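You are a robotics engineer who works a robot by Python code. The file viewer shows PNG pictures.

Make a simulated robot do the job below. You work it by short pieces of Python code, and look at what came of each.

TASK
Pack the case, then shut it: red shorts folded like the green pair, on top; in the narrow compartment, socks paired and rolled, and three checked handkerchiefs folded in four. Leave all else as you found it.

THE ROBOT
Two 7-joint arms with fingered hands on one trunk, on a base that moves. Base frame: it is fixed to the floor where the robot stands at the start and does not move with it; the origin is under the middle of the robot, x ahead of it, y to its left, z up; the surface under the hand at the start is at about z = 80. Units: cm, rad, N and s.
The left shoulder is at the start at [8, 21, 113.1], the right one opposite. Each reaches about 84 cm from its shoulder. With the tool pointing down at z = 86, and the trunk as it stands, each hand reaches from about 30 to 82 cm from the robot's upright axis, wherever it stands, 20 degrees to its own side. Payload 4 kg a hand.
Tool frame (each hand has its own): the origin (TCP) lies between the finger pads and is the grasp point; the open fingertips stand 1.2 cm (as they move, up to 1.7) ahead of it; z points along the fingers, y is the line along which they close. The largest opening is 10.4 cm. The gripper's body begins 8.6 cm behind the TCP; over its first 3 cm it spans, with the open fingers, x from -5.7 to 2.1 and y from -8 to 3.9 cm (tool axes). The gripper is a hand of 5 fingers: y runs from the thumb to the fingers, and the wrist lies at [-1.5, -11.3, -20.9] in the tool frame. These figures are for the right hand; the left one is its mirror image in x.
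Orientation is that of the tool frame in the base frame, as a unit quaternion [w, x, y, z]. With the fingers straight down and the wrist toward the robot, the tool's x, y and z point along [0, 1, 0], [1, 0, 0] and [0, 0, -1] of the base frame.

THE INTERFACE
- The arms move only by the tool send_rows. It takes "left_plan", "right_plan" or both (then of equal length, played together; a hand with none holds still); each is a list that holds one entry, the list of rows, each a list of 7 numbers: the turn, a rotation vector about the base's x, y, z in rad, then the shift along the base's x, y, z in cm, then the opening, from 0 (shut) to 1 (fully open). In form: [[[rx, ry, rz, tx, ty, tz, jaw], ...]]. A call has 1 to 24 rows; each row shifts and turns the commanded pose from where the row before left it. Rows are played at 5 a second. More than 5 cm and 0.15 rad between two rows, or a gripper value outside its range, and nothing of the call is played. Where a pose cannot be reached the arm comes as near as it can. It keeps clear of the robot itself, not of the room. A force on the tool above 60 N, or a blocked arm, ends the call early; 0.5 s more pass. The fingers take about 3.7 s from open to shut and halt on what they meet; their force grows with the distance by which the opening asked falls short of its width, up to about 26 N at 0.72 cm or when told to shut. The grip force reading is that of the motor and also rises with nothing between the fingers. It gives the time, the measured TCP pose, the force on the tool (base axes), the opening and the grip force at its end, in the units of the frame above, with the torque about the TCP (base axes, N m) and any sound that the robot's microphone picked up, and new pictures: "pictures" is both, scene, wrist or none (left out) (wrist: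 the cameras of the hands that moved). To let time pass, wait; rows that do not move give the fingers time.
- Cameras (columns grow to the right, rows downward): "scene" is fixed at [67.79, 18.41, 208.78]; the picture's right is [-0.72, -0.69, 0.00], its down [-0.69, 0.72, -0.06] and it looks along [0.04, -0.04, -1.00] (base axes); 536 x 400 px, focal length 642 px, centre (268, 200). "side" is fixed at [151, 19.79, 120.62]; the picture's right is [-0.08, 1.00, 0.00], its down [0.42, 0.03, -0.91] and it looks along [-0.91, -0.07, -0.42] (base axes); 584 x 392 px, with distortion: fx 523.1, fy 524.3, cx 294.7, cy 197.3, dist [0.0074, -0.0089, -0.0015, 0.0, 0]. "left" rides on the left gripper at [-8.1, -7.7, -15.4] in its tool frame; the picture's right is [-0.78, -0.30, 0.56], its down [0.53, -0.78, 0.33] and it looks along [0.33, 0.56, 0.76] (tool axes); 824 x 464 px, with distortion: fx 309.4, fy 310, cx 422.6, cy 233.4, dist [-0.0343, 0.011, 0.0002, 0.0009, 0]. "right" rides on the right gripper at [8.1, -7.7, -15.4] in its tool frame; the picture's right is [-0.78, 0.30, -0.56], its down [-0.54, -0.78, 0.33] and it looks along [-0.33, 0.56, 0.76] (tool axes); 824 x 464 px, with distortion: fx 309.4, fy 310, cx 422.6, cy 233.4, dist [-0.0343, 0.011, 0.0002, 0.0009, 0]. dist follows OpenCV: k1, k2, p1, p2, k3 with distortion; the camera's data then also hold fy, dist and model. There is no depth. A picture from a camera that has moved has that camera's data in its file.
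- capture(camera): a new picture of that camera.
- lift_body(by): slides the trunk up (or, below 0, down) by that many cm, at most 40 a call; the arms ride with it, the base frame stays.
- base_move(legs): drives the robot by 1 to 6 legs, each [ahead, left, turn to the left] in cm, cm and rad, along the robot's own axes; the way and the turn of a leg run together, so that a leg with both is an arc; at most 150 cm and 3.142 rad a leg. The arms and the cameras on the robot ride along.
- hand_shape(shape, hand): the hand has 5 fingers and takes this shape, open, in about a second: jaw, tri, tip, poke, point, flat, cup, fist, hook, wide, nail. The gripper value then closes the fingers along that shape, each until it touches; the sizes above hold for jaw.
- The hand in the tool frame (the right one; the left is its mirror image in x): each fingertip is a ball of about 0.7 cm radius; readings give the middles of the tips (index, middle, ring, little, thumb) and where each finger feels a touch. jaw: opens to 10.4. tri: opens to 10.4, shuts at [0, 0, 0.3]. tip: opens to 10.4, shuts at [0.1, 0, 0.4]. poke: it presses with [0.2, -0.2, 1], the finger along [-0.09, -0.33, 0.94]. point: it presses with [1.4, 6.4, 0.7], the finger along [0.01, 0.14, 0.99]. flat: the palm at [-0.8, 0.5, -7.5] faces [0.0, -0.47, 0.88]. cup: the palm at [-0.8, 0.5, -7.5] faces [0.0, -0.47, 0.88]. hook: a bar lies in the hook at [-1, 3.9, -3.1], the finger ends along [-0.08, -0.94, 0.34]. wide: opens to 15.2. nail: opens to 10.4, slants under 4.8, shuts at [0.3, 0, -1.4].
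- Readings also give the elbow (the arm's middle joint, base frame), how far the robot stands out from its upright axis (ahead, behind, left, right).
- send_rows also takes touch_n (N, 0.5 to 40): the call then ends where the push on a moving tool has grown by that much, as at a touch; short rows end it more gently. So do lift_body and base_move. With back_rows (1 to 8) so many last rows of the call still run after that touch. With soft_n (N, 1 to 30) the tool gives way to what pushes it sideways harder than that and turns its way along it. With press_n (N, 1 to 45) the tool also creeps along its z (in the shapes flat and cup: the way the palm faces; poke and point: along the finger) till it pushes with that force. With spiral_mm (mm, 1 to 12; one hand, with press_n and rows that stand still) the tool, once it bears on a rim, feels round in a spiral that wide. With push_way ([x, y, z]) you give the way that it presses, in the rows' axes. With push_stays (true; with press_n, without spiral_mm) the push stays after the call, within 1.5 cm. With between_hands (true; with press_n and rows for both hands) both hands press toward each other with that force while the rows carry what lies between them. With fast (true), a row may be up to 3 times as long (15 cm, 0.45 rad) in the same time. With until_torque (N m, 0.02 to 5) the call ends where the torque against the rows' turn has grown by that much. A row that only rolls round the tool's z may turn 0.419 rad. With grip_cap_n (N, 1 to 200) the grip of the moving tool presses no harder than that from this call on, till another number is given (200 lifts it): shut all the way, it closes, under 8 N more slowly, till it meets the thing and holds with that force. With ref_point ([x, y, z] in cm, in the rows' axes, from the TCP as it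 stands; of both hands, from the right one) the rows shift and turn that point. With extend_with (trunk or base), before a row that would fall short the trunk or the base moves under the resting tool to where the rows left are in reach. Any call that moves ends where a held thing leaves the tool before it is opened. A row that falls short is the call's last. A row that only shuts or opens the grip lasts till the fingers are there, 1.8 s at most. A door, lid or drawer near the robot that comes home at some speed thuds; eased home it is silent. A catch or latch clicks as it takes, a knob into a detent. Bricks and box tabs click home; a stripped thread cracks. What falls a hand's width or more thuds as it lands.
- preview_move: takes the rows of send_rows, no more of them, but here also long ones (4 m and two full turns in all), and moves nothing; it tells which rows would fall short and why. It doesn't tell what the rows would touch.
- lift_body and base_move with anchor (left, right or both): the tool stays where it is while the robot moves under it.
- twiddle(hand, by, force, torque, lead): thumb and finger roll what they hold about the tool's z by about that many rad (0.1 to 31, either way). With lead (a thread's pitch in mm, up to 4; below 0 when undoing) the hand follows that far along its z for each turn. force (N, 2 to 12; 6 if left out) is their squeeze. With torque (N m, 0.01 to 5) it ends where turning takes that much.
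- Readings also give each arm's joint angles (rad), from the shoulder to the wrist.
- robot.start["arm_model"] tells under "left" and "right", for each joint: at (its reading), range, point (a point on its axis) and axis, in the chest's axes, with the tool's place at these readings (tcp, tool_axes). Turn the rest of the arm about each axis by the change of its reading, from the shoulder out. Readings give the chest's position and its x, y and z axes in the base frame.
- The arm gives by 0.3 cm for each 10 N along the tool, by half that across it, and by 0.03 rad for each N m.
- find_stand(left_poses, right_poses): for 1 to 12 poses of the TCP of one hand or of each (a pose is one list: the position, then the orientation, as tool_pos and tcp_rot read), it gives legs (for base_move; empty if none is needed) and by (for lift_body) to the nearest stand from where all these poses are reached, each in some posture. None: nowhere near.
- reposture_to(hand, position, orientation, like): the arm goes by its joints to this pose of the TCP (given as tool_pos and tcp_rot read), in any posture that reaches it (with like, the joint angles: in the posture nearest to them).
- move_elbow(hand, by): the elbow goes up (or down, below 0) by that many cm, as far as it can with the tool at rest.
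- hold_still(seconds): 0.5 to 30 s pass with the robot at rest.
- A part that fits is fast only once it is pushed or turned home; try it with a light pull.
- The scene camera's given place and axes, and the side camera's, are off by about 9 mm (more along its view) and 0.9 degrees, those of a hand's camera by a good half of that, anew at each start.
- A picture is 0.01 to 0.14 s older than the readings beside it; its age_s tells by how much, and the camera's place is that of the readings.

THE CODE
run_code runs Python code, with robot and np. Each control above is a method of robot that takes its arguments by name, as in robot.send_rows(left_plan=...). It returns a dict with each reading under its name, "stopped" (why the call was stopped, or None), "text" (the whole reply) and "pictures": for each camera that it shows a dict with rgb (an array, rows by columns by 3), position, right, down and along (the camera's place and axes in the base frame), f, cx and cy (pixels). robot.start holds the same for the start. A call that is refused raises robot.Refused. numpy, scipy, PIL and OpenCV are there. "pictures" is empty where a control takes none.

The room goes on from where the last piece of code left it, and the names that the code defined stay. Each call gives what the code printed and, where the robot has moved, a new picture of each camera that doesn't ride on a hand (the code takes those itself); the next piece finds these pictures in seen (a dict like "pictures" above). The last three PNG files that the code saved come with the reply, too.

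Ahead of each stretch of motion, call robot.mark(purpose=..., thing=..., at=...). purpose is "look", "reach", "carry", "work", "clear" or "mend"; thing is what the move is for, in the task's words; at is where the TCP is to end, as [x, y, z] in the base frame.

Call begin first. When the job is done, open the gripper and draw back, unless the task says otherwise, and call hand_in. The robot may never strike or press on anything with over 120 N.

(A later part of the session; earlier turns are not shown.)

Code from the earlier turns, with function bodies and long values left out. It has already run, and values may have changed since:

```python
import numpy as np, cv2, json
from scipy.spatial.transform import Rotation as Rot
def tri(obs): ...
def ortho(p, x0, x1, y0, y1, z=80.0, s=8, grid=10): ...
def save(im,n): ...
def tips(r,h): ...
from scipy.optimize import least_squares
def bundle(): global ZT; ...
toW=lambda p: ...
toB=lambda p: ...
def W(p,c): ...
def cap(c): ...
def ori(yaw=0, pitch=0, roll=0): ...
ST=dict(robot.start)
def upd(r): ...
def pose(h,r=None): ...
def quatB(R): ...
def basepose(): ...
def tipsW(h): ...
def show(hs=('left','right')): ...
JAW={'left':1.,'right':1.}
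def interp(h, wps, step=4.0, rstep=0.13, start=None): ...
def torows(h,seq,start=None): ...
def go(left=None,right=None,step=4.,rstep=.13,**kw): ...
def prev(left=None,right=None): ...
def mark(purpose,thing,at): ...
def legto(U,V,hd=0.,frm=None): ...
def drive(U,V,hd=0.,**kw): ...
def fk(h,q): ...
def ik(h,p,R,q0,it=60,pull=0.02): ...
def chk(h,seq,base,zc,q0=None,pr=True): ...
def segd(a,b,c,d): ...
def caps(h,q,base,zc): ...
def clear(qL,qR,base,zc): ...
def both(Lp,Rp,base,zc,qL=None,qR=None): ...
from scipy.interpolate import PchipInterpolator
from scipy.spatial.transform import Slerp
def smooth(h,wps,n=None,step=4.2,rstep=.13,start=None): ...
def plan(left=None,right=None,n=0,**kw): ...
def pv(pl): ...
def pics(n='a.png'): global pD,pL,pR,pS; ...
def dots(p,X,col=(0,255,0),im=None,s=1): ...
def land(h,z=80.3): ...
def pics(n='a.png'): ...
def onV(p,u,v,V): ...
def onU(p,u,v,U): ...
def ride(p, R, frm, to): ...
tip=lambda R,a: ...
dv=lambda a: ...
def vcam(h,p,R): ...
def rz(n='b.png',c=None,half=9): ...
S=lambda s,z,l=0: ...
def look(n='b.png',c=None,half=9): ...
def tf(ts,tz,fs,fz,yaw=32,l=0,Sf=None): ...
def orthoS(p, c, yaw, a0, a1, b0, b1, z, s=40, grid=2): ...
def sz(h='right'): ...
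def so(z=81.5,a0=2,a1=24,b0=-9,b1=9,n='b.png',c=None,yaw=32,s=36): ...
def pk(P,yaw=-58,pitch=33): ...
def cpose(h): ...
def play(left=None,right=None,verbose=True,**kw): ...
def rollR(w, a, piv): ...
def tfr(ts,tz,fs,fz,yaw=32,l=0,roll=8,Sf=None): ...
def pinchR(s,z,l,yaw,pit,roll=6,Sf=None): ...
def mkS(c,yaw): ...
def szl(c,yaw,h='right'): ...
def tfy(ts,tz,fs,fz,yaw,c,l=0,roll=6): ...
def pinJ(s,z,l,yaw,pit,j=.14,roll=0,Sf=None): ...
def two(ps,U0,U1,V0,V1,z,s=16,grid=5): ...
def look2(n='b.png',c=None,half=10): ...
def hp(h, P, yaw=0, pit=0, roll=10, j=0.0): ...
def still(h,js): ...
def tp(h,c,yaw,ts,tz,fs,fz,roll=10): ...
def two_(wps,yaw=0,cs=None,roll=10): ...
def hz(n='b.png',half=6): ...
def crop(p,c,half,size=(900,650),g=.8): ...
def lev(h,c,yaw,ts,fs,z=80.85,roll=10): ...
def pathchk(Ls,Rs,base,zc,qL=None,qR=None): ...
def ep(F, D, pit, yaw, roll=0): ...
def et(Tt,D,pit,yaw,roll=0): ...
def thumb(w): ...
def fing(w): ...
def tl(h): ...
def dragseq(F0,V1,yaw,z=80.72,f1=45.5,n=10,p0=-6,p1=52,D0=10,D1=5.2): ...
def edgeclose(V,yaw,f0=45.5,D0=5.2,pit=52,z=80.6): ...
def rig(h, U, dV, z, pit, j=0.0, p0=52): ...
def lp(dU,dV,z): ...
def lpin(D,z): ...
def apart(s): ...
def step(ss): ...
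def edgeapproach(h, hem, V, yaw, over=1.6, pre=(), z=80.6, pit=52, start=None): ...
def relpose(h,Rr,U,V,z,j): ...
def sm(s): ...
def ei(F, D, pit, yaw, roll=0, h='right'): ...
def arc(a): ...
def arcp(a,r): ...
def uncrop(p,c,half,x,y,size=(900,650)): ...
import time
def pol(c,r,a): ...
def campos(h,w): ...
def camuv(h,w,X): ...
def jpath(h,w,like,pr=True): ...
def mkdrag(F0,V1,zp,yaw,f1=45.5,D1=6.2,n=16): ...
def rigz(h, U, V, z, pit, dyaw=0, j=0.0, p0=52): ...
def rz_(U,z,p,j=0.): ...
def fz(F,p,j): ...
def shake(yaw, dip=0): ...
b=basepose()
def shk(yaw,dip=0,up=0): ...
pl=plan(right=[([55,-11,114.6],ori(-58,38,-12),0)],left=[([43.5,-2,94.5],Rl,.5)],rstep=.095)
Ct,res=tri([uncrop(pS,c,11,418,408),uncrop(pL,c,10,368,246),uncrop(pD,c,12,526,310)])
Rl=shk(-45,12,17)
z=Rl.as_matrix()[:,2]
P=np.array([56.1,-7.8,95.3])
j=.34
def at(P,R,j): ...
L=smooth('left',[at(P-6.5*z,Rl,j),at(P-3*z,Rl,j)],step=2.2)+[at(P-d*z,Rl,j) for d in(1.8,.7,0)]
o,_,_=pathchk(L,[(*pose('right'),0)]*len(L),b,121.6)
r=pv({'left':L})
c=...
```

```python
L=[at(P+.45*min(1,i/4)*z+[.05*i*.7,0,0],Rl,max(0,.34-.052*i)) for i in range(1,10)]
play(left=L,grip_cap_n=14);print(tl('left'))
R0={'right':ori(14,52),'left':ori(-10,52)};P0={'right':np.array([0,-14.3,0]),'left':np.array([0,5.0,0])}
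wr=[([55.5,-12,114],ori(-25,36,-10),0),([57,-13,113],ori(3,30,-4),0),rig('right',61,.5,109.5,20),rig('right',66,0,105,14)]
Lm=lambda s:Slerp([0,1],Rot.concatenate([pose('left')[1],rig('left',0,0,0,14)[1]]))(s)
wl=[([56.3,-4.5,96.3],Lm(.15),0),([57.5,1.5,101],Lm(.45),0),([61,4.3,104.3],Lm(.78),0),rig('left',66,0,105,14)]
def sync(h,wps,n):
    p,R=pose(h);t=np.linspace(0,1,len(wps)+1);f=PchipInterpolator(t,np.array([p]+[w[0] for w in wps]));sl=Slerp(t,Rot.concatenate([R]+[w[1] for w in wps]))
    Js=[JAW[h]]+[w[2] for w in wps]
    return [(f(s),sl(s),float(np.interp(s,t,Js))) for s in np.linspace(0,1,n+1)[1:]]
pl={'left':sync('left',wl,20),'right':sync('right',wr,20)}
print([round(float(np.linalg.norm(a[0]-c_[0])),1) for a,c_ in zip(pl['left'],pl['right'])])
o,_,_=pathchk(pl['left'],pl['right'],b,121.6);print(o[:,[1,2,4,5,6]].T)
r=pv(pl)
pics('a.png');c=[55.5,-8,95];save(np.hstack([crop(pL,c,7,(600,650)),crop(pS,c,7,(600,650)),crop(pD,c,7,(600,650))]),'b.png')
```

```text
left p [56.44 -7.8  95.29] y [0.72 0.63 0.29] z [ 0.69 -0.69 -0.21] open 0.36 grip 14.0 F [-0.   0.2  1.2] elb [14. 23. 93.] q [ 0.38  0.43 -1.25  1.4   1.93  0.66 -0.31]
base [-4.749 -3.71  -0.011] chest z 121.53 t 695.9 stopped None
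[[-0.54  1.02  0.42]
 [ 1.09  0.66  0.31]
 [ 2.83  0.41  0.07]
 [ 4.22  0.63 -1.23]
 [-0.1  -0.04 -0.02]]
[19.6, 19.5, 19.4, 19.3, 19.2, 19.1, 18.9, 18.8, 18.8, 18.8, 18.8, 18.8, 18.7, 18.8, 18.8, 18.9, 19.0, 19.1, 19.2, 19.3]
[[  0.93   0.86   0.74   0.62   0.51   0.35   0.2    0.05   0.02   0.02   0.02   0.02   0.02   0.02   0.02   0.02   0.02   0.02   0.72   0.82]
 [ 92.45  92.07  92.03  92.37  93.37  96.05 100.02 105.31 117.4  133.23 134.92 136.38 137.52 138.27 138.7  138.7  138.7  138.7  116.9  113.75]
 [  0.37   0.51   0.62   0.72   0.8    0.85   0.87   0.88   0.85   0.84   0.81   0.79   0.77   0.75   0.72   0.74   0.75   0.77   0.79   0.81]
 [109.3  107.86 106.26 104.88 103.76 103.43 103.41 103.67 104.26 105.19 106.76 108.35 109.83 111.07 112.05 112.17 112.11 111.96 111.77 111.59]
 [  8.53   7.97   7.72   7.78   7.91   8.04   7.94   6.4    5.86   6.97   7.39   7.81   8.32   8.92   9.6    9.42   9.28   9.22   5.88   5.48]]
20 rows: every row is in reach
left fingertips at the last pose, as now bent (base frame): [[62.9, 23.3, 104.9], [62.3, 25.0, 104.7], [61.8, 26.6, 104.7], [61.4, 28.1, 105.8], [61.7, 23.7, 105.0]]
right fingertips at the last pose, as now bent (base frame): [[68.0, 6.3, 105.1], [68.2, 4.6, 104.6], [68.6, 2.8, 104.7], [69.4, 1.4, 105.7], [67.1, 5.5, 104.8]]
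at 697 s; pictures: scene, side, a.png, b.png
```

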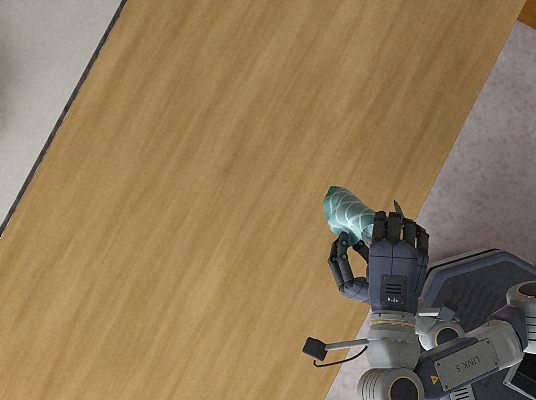

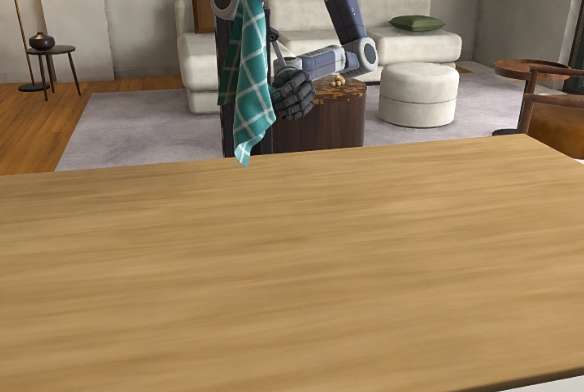

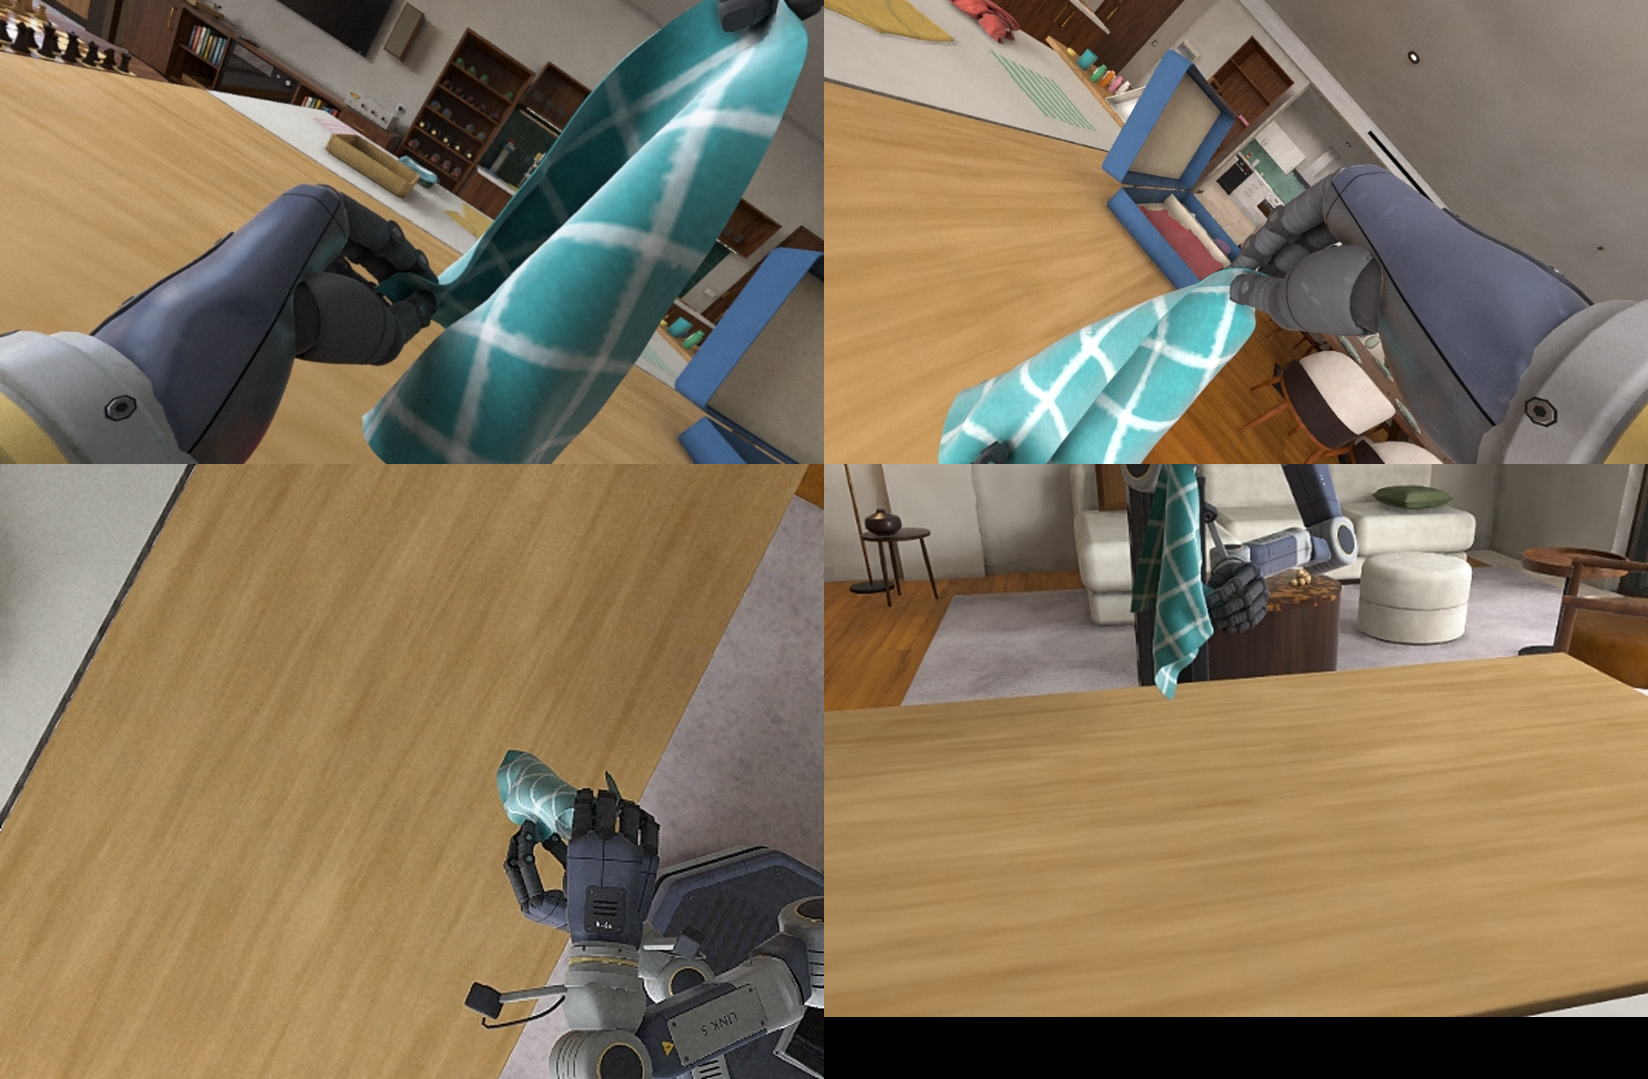

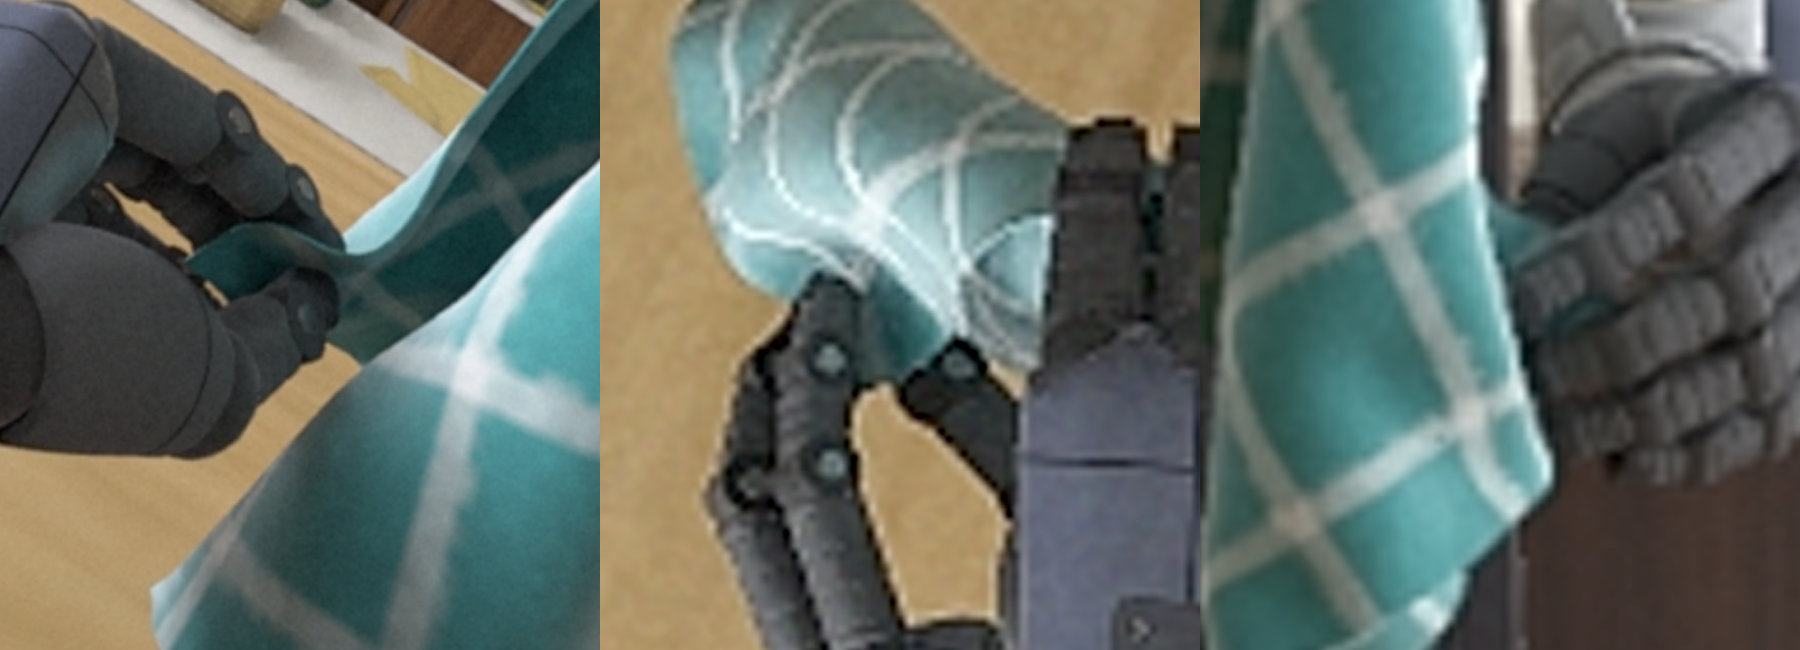

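```python
Rb=Rot.from_euler('z',b[2]);ob=np.array([b[0],b[1],121.55])
wf=rig('left',66,0,105,14)
qf,e,er,el,mg=ik('left',Rb.inv().apply(wf[0]-ob),(Rb.inv()*wf[1]).as_matrix(),[0.4,1.2,-1.4,1.4,1.0,-0.95,0.6]);print(qf.round(2),e,mg)
q0=np.array(ST['left_joint angles']);Lq=[]
for i,s in enumerate(np.linspace(0,1,21)[1:]):
    u=.5*sm(s)+.5*s;q=q0+(qf-q0)*u;p_,R_m,_,_=fk('left',q);Rw=Rb*Rot.from_matrix(R_m)
    Lq.append((pl['left'][i][0],Rw,0.))
    if i%3==0: print((Rb.apply(p_)+ob).round(1),pl['left'][i][0].round(1),Rw.as_matrix().T.round(2).tolist())
Lq[-1]=wf
o,qL,qR=pathchk(Lq,pl['right'],b,121.6);print(o[:,[1,2,6]].T,qL.round(2))
pl2={'left':Lq,'right':pl['right']}
tail={h:[rig(h,59,0,96.6,18),rig(h,53.2,0,91.2,18),rig(h,58.5,0,86.8,-2),rig(h,62,0,82.3,-14)] for h in R0}
r=pv(pl2);r=pv({h:pl2[h]+tail[h] for h in R0})
```

```text
[ 0.4   1.33 -1.15  1.18  0.76 -1.04  0.65] 5.329070518200751e-15 0.8375875919907103
[56.  -8.2 96.3] [56.4 -7.3 95.3] [[0.12, 0.36, -0.93], [0.74, 0.59, 0.33], [0.67, -0.72, -0.19]]
[ 56.8 -10.8 100.2] [56.3 -5.3 96. ] [[0.31, 0.38, -0.87], [0.79, 0.42, 0.46], [0.54, -0.83, -0.17]]
[ 57.  -13.3 102.5] [56.6 -2.1 97.8] [[0.46, 0.43, -0.77], [0.81, 0.15, 0.57], [0.36, -0.89, -0.28]]
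[ 57.9 -13.3 102.3] [ 57.5   1.5 101. ] [[0.53, 0.55, -0.65], [0.82, -0.13, 0.56], [0.23, -0.83, -0.51]]
[ 60.3  -9.4 101.2] [ 59.3   3.5 103.3] [[0.5, 0.72, -0.48], [0.85, -0.29, 0.45], [0.18, -0.63, -0.75]]
[ 63.4  -2.9 101.9] [ 61.9   4.5 104.5] [[0.36, 0.88, -0.3], [0.91, -0.27, 0.32], [0.2, -0.39, -0.9]]
[ 65.6   3.4 104.2] [ 64.9   5.  105. ] [[0.19, 0.97, -0.14], [0.96, -0.15, 0.25], [0.23, -0.18, -0.96]]
[[  1.13   1.21   1.22   1.23   1.2    1.12   1.04   0.96   0.89   0.83   0.76   0.66   0.51   0.37   0.24   0.13   0.03   0.02   0.02   0.02]
 [ 92.46  92.05  92.12  92.85  94.29  96.35  99.1  102.53 106.5  110.75 115.22 119.9  124.52 128.87 132.7  135.86 138.19 138.03 137.47 136.79]
 [  8.86   9.31   9.52  10.18  11.22  11.89  11.72  11.62  11.62  11.67  11.62  11.53  11.47  11.47  11.48  10.82   9.22   8.73   9.05   9.3 ]] [ 0.28  2.06 -2.54  1.16 -0.23  0.14  2.98]
20 rows: left hand would fall short: row 15, 16, 17, 18, 19, 20 (row 15: the arm would meet the robot's body; short by 0.5 cm and 0.052 rad; the last pose is in reach with the trunk moved by 5.0 cm; with extend_with the robot looks for a place from which the rows are in reach)
left fingertips at the last pose, as now bent (base frame): [[62.9, 23.3, 104.9], [62.3, 25.0, 104.7], [61.8, 26.6, 104.7], [61.4, 28.1, 105.8], [61.7, 23.7, 105.0]]
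right fingertips at the last pose, as now bent (base frame): [[68.0, 6.3, 105.1], [68.2, 4.6, 104.6], [68.6, 2.8, 104.7], [69.4, 1.4, 105.7], [67.1, 5.5, 104.8]]
24 rows: left hand would fall short: row 15, 16, 17, 18, 19, 20, 21, 22, 23, 24 (row 15: the arm would meet the robot's body; short by 0.5 cm and 0.052 rad; another posture of the arm reaches the last pose; with extend_with the robot looks for a place from which the rows are in reach)
left fingertips at the last pose, as now bent (base frame): [[58.9, 22.2, 81.8], [58.3, 23.8, 81.7], [57.7, 25.4, 81.6], [57.9, 27.0, 82.6], [57.9, 22.5, 82.3]]
right fingertips at the last pose, as now bent (base frame): [[64.1, 5.2, 81.9], [64.1, 3.3, 81.7], [64.5, 1.6, 81.8], [65.8, 0.3, 82.5], [63.2, 4.3, 82.2]]
at 697 s; pictures: scene, side
```

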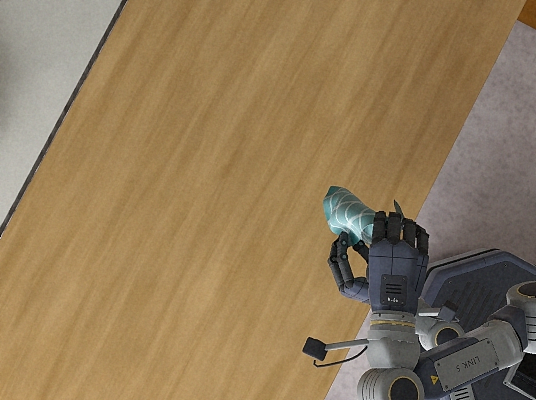

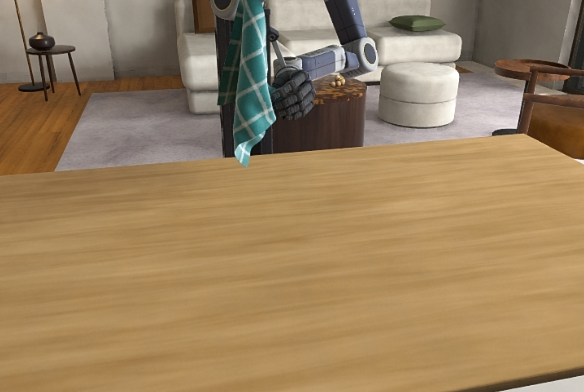

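```python
def jointish(h,Ps,qf,us):
    q0=np.array(ST[h+'_joint angles']);out=[];qs=[]
    for p,u in zip(Ps,us):
        q=q0+(qf-q0)*u;pl_=Rb.inv().apply(p-ob)
        def f(x):
            qq=q.copy();qq[:4]+=x;return np.r_[fk(h,qq)[0]-pl_,x*[.5,.5,2,.5]]
        x=least_squares(f,np.zeros(4)).x;q[:4]+=x
        out.append((p,Rb*Rot.from_matrix(fk(h,q)[1]),0.));qs.append(q)
    return out,np.array(qs)
ss=np.linspace(0,1,21)[1:];us=.5*sm(ss)+.5*ss
Lq,qs=jointish('left',[w[0] for w in pl['left']],qf,us);print(qs[::2].round(2))
for w in Lq[::3]: print(w[1].as_matrix().T.round(2).tolist())
Lq[-1]=wf
o,qL,qR=pathchk(Lq,pl['right'],b,121.6);print(o[:,[1,2,6]].T,qL.round(2))
pl2={'left':Lq,'right':pl['right']}
r=pv(pl2);r=pv({h:pl2[h]+tail[h] for h in R0})
r=pv({h:pl[h]+tail[h] for h in R0})
```

```text
[[ 0.4   0.45 -1.25  1.38  1.9   0.61 -0.28]
 [ 0.48  0.41 -1.24  1.4   1.81  0.48 -0.21]
 [ 0.59  0.39 -1.23  1.42  1.69  0.32 -0.12]
 [ 0.7   0.4  -1.22  1.46  1.56  0.13 -0.01]
 [ 0.8   0.5  -1.21  1.49  1.42 -0.08  0.11]
 [ 0.82  0.69 -1.2   1.5   1.27 -0.29  0.23]
 [ 0.78  0.91 -1.19  1.49  1.13 -0.5   0.34]
 [ 0.69  1.08 -1.17  1.45  1.   -0.69  0.45]
 [ 0.58  1.2  -1.16  1.37  0.88 -0.86  0.54]
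 [ 0.47  1.29 -1.15  1.25  0.8  -0.99  0.62]]
[[0.1, 0.36, -0.93], [0.73, 0.61, 0.32], [0.68, -0.71, -0.2]]
[[0.15, 0.32, -0.94], [0.77, 0.56, 0.31], [0.62, -0.77, -0.16]]
[[0.21, 0.32, -0.92], [0.82, 0.46, 0.35], [0.54, -0.83, -0.17]]
[[0.31, 0.49, -0.81], [0.85, 0.24, 0.47], [0.42, -0.84, -0.34]]
[[0.37, 0.74, -0.56], [0.87, -0.06, 0.49], [0.33, -0.67, -0.66]]
[[0.32, 0.89, -0.31], [0.9, -0.19, 0.39], [0.29, -0.41, -0.87]]
[[0.19, 0.97, -0.15], [0.95, -0.14, 0.28], [0.25, -0.19, -0.95]]
[[  1.07   1.14   1.17   1.16   1.15   1.13   1.11   1.09   1.03   0.99   0.99   1.05   1.08   1.09   1.12   1.12   1.06   1.     0.95   0.91]
 [ 92.44  91.96  91.71  91.57  91.48  91.63  92.25  93.5   95.56  98.36 100.52 100.14 100.74 101.93 103.35 104.87 106.44 107.98 109.41 110.67]
 [  8.8    8.99   8.89   9.     9.53  10.61  11.78  11.7   11.72  11.77  11.73  11.62  11.55  11.52  11.52  10.73   9.27   7.89   6.62   5.48]] [ 0.36  1.25 -1.    1.18  0.67 -1.1   0.57]
20 rows: every row is in reach
left fingertips at the last pose, as now bent (base frame): [[62.9, 23.3, 104.9], [62.3, 25.0, 104.7], [61.8, 26.6, 104.7], [61.4, 28.1, 105.8], [61.7, 23.7, 105.0]]
right fingertips at the last pose, as now bent (base frame): [[68.0, 6.3, 105.1], [68.2, 4.6, 104.6], [68.6, 2.8, 104.7], [69.4, 1.4, 105.7], [67.1, 5.5, 104.8]]
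24 rows: every row is in reach
left fingertips at the last pose, as now bent (base frame): [[58.9, 22.2, 81.8], [58.3, 23.8, 81.7], [57.7, 25.4, 81.6], [57.9, 27.0, 82.6], [57.9, 22.5, 82.3]]
right fingertips at the last pose, as now bent (base frame): [[64.1, 5.2, 81.9], [64.1, 3.3, 81.7], [64.5, 1.6, 81.8], [65.8, 0.3, 82.5], [63.2, 4.3, 82.2]]
24 rows: every row is in reach
left fingertips at the last pose, as now bent (base frame): [[58.9, 22.2, 81.8], [58.3, 23.8, 81.7], [57.7, 25.4, 81.6], [57.9, 27.0, 82.6], [57.9, 22.5, 82.3]]
right fingertips at the last pose, as now bent (base frame): [[64.1, 5.2, 81.9], [64.1, 3.3, 81.7], [64.5, 1.6, 81.8], [65.8, 0.3, 82.5], [63.2, 4.3, 82.2]]
at 697 s; pictures: scene, side
```

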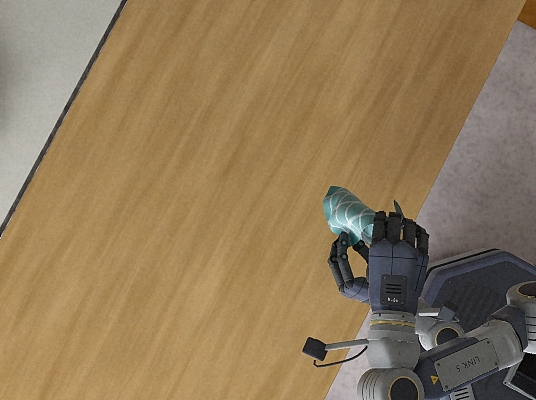

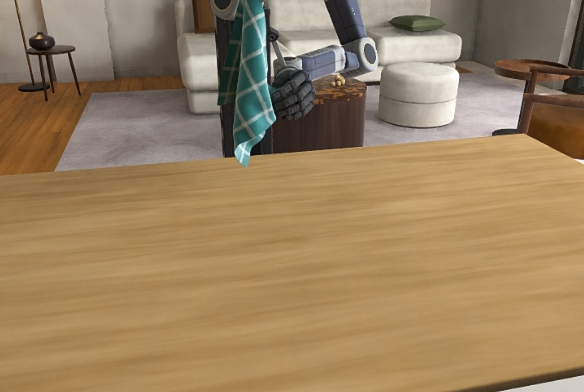

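```python
for h in R0: print(h,max(np.linalg.norm(r_[:3]) for r_ in torows(h,pl2[h])))
mark('work','teal handkerchief',[66,-4.7,105])
play(**pl2);print(tl('left'),tl('right'))
pics('a.png');c=[66,-4.7,94];save(np.hstack([crop(pD,c,18,(900,800)),crop(pS,c,18,(900,800))]),'b.png')
```

```text
right 0.1207512839980442
left 0.14751012115676065
left p [ 66.03   4.97 104.99] y [ 0.96 -0.11  0.25] z [ 0.24 -0.14 -0.96] open 0.41 grip 14.2 F [-1.1  0.3  1. ] elb [ 29.  28. 110.] q [ 0.38  1.22 -0.99  1.23  0.64 -1.12  0.57]
right p [ 65.93 -14.37 105.01] y [0.95 0.15 0.26] z [ 0.23  0.19 -0.96] open 0.0 grip 14.3 F [ 0.   1.6 -2.7] elb [ 27. -19. 103.] q [-0.23  1.    0.26  1.21  0.05 -1.3  -0.14]
base [-4.749 -3.71  -0.011] chest z 121.52 t 702.3 stopped None
[[-0.76  0.86  0.42]
 [ 1.09  0.66  0.31]
 [ 2.83  0.41  0.07]
 [ 4.22  0.63 -1.23]
 [-0.1  -0.04 -0.02]] [[ 0.62  1.13  0.37]
 [-1.14  0.53  0.42]
 [-2.83  0.   -0.01]
 [-4.34  0.42 -1.29]
 [ 0.1  -0.05  0.26]]
at 704 s; pictures: scene, side, a.png, b.png
```

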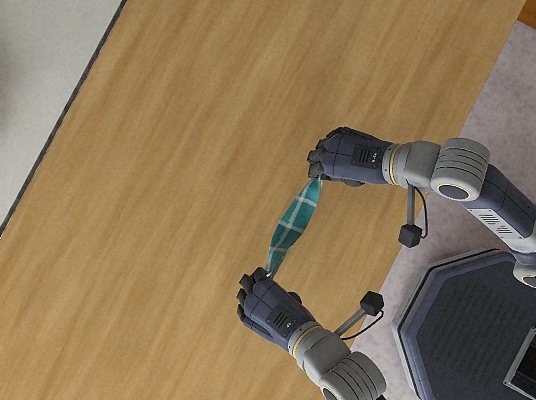

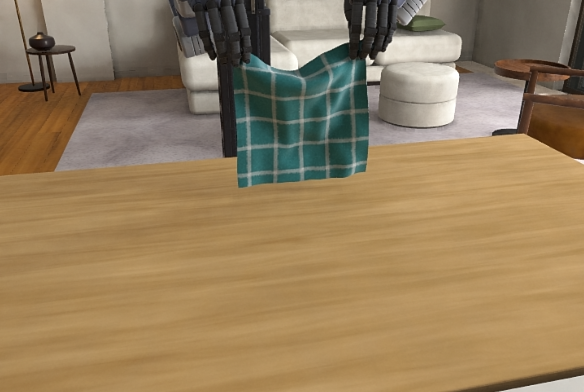

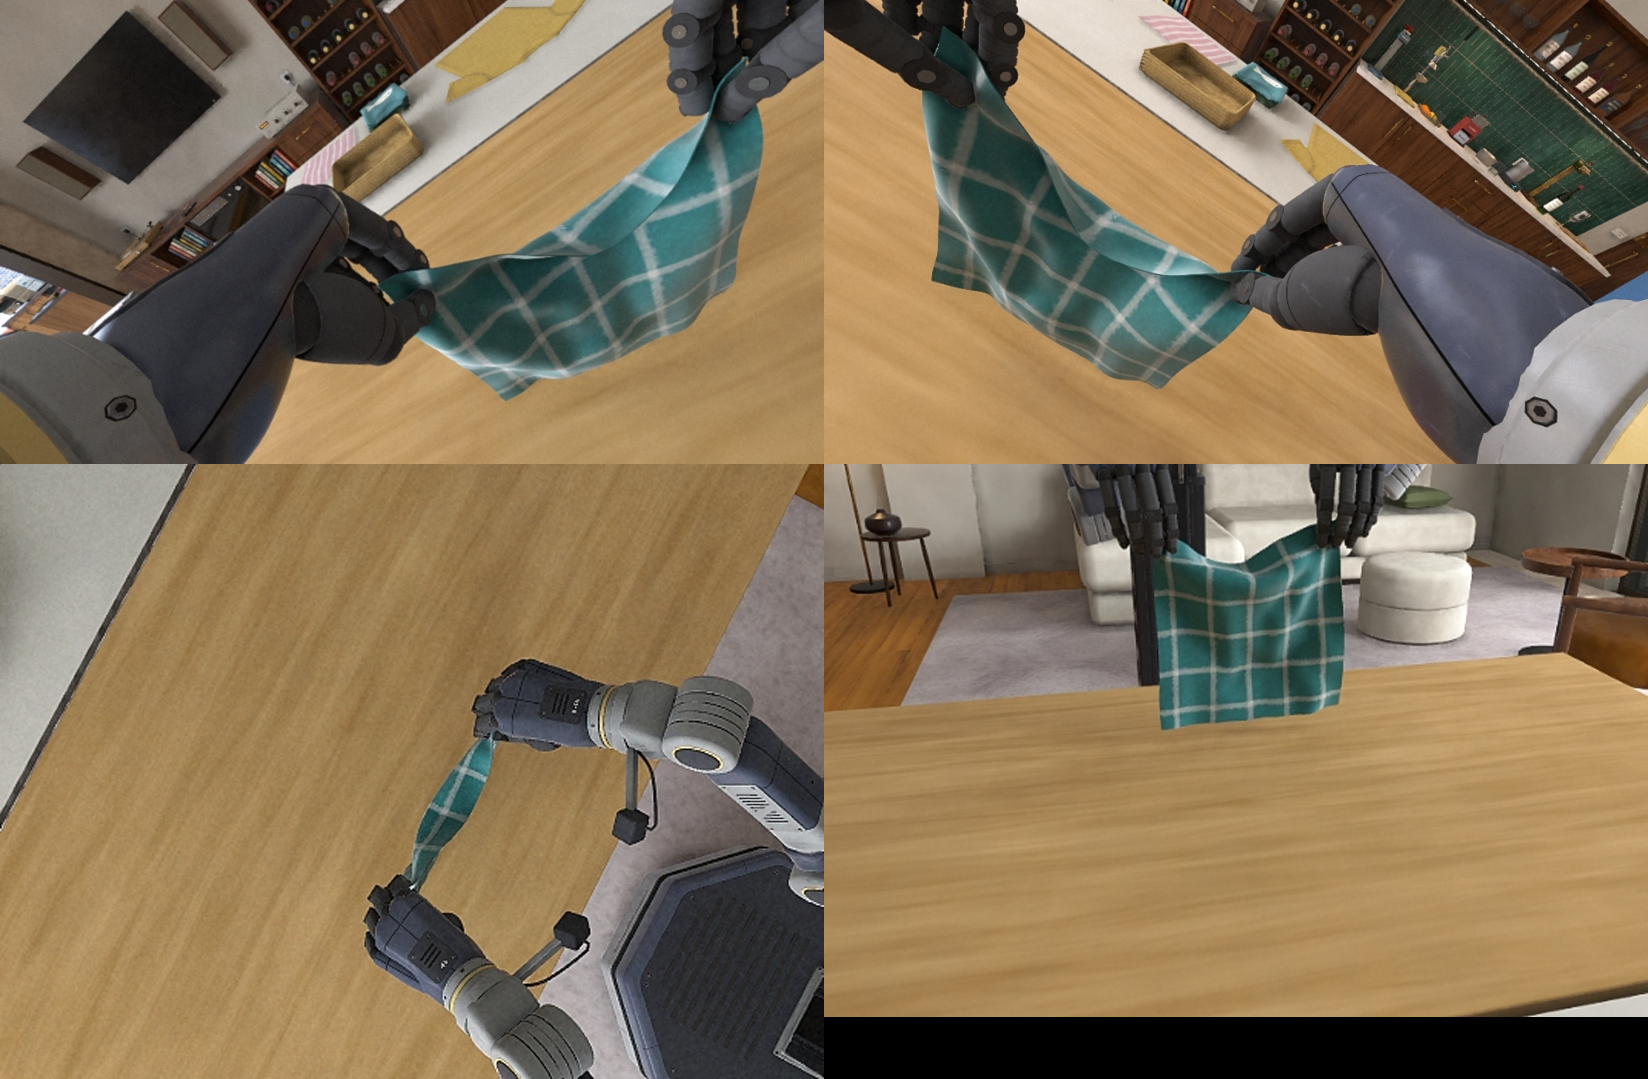

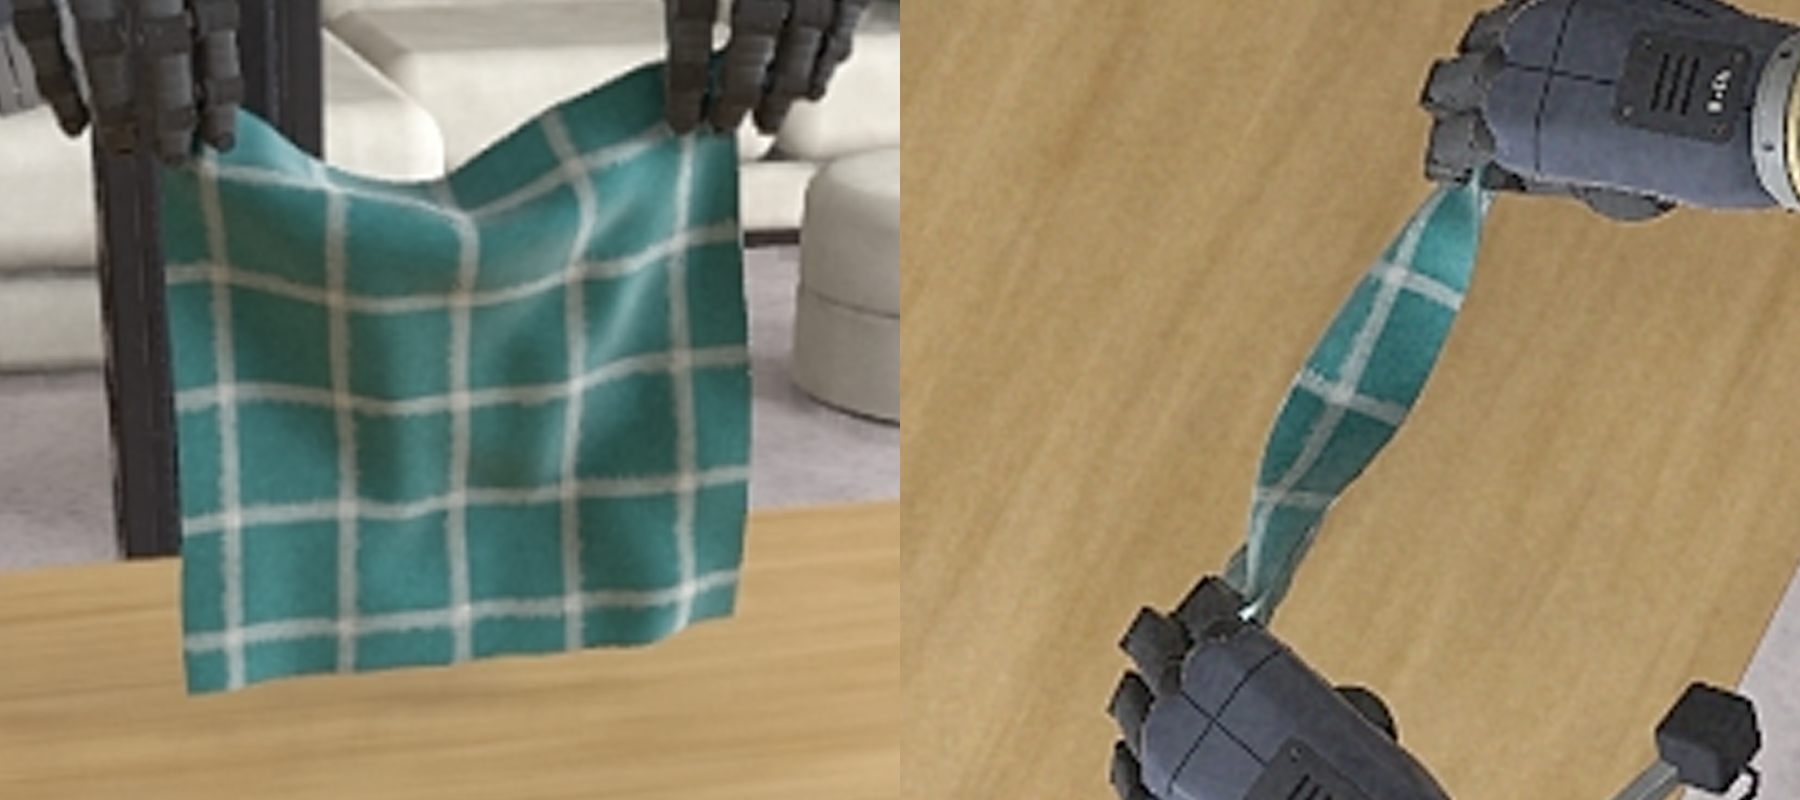

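```python
c=[66,-4.7,94]
print('low right',tri([uncrop(pD,c,18,189,694,(900,800)),(pR,1161-824,390)]))
print('low left',tri([uncrop(pD,c,18,734,617,(900,800)),(pL,505,401),(pR,932-824,280)]))
print(tipsW('left')[[0,1,4]].round(1),tipsW('right')[[0,1,4]].round(1))
print('top left tip',tri([(pL,378,287),(pR,944-824,27)]))
save(np.hstack([crop(pR,pose('left')[0],5),crop(pL,pose('right')[0],5)]),'b.png')
```

```text
low right (array([ 66.79648056, -15.94750614,  82.78301001]), [array([-1.3, -0.1]), array([-1.7, -1.4])])
low left (array([65.19081866,  8.05773475, 83.34175363]), [array([ 0.2, -0.5]), array([ 5.5, 11.4]), array([12.8, -8.7])])
[[ 66.8   4.1 104.9]
 [ 66.9   5.9 104.7]
 [ 66.    4.9 105. ]] [[ 67.  -13.5 105. ]
 [ 66.8 -15.3 104.6]
 [ 65.9 -14.2 104.8]]
top left tip (array([ 66.91043982,   6.49389733, 107.1833005 ]), [array([-0.8, -1.4]), array([-1.3,  1.3])])
at 704 s; pictures: b.png
```

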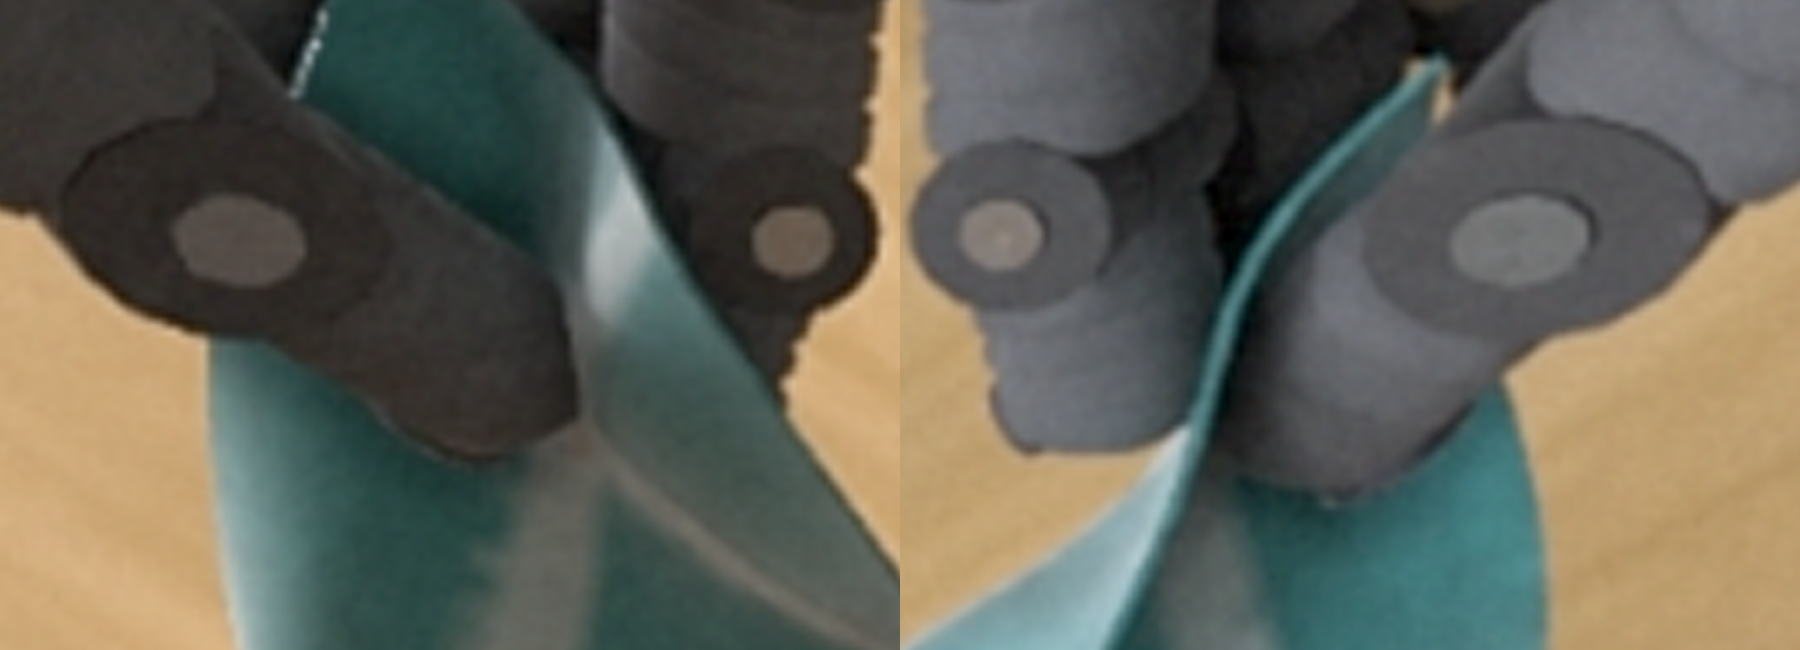

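```python
P0={'right':np.array([0,-15.0,0]),'left':np.array([0,5.6,0])}
dz={'left':-.7,'right':0}
pl=plan(**{h:[rig(h,65.7,0,103.3+dz[h],14),rig(h,64.3,0,101.6+dz[h],14),rig(h,59,0,96.7+dz[h],18),rig(h,53.3,0,91.5+dz[h],18)] for h in R0},step=2.4)
dU={'left':-.4,'right':0}
p2={h:smooth(h,[rig(h,54.1,0,89.8+dz[h],12),rig(h,58.9+dU[h],0,87+dz[h]*.6,-3)],n=4,start=pl[h][-1]) for h in R0}
pl={h:pl[h]+p2[h] for h in R0}
r=pv(pl)
if 'every row' in r['text']:
    mark('work','teal handkerchief',[62.5,-4.7,82.3])
    play(**pl);pics('a.png');save(np.hstack([ortho(pS,46,72,-22,12,80.2,s=24,grid=2),crop(pD,[62,-5,82],18,(900,624))]),'b.png')
```

```text
13 rows: every row is in reach
left fingertips at the last pose, as now bent (base frame): [[55.4, 21.7, 86.2], [54.8, 23.4, 86.1], [54.2, 25.0, 86.0], [54.2, 26.6, 87.1], [54.3, 22.1, 86.6]]
right fingertips at the last pose, as now bent (base frame): [[61.4, 3.7, 86.8], [61.6, 1.9, 86.3], [61.9, 0.1, 86.5], [63.0, -1.2, 87.4], [60.6, 2.7, 86.8]]
left p [58.56  5.68 86.43] y [ 0.99 -0.11 -0.05] z [-0.06 -0.14 -0.99] open 0.41 grip 14.3 F [1.2 0.1 0.5] elb [ 24.  29. 103.] q [ 0.46  0.94 -1.15  1.2   0.66 -1.08  0.56]
right p [ 58.98 -14.97  87.01] y [ 0.99  0.15 -0.04] z [-0.07  0.19 -0.98] open 0.0 grip 14.1 F [-2.1  1.3 -1.6] elb [ 21. -20.  97.] q [-0.24  0.72  0.3   1.16  0.09 -1.28 -0.13]
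base [-4.749 -3.71  -0.011] chest z 121.56 t 708.7 stopped None
at 710 s; pictures: scene, side, a.png, b.png
```

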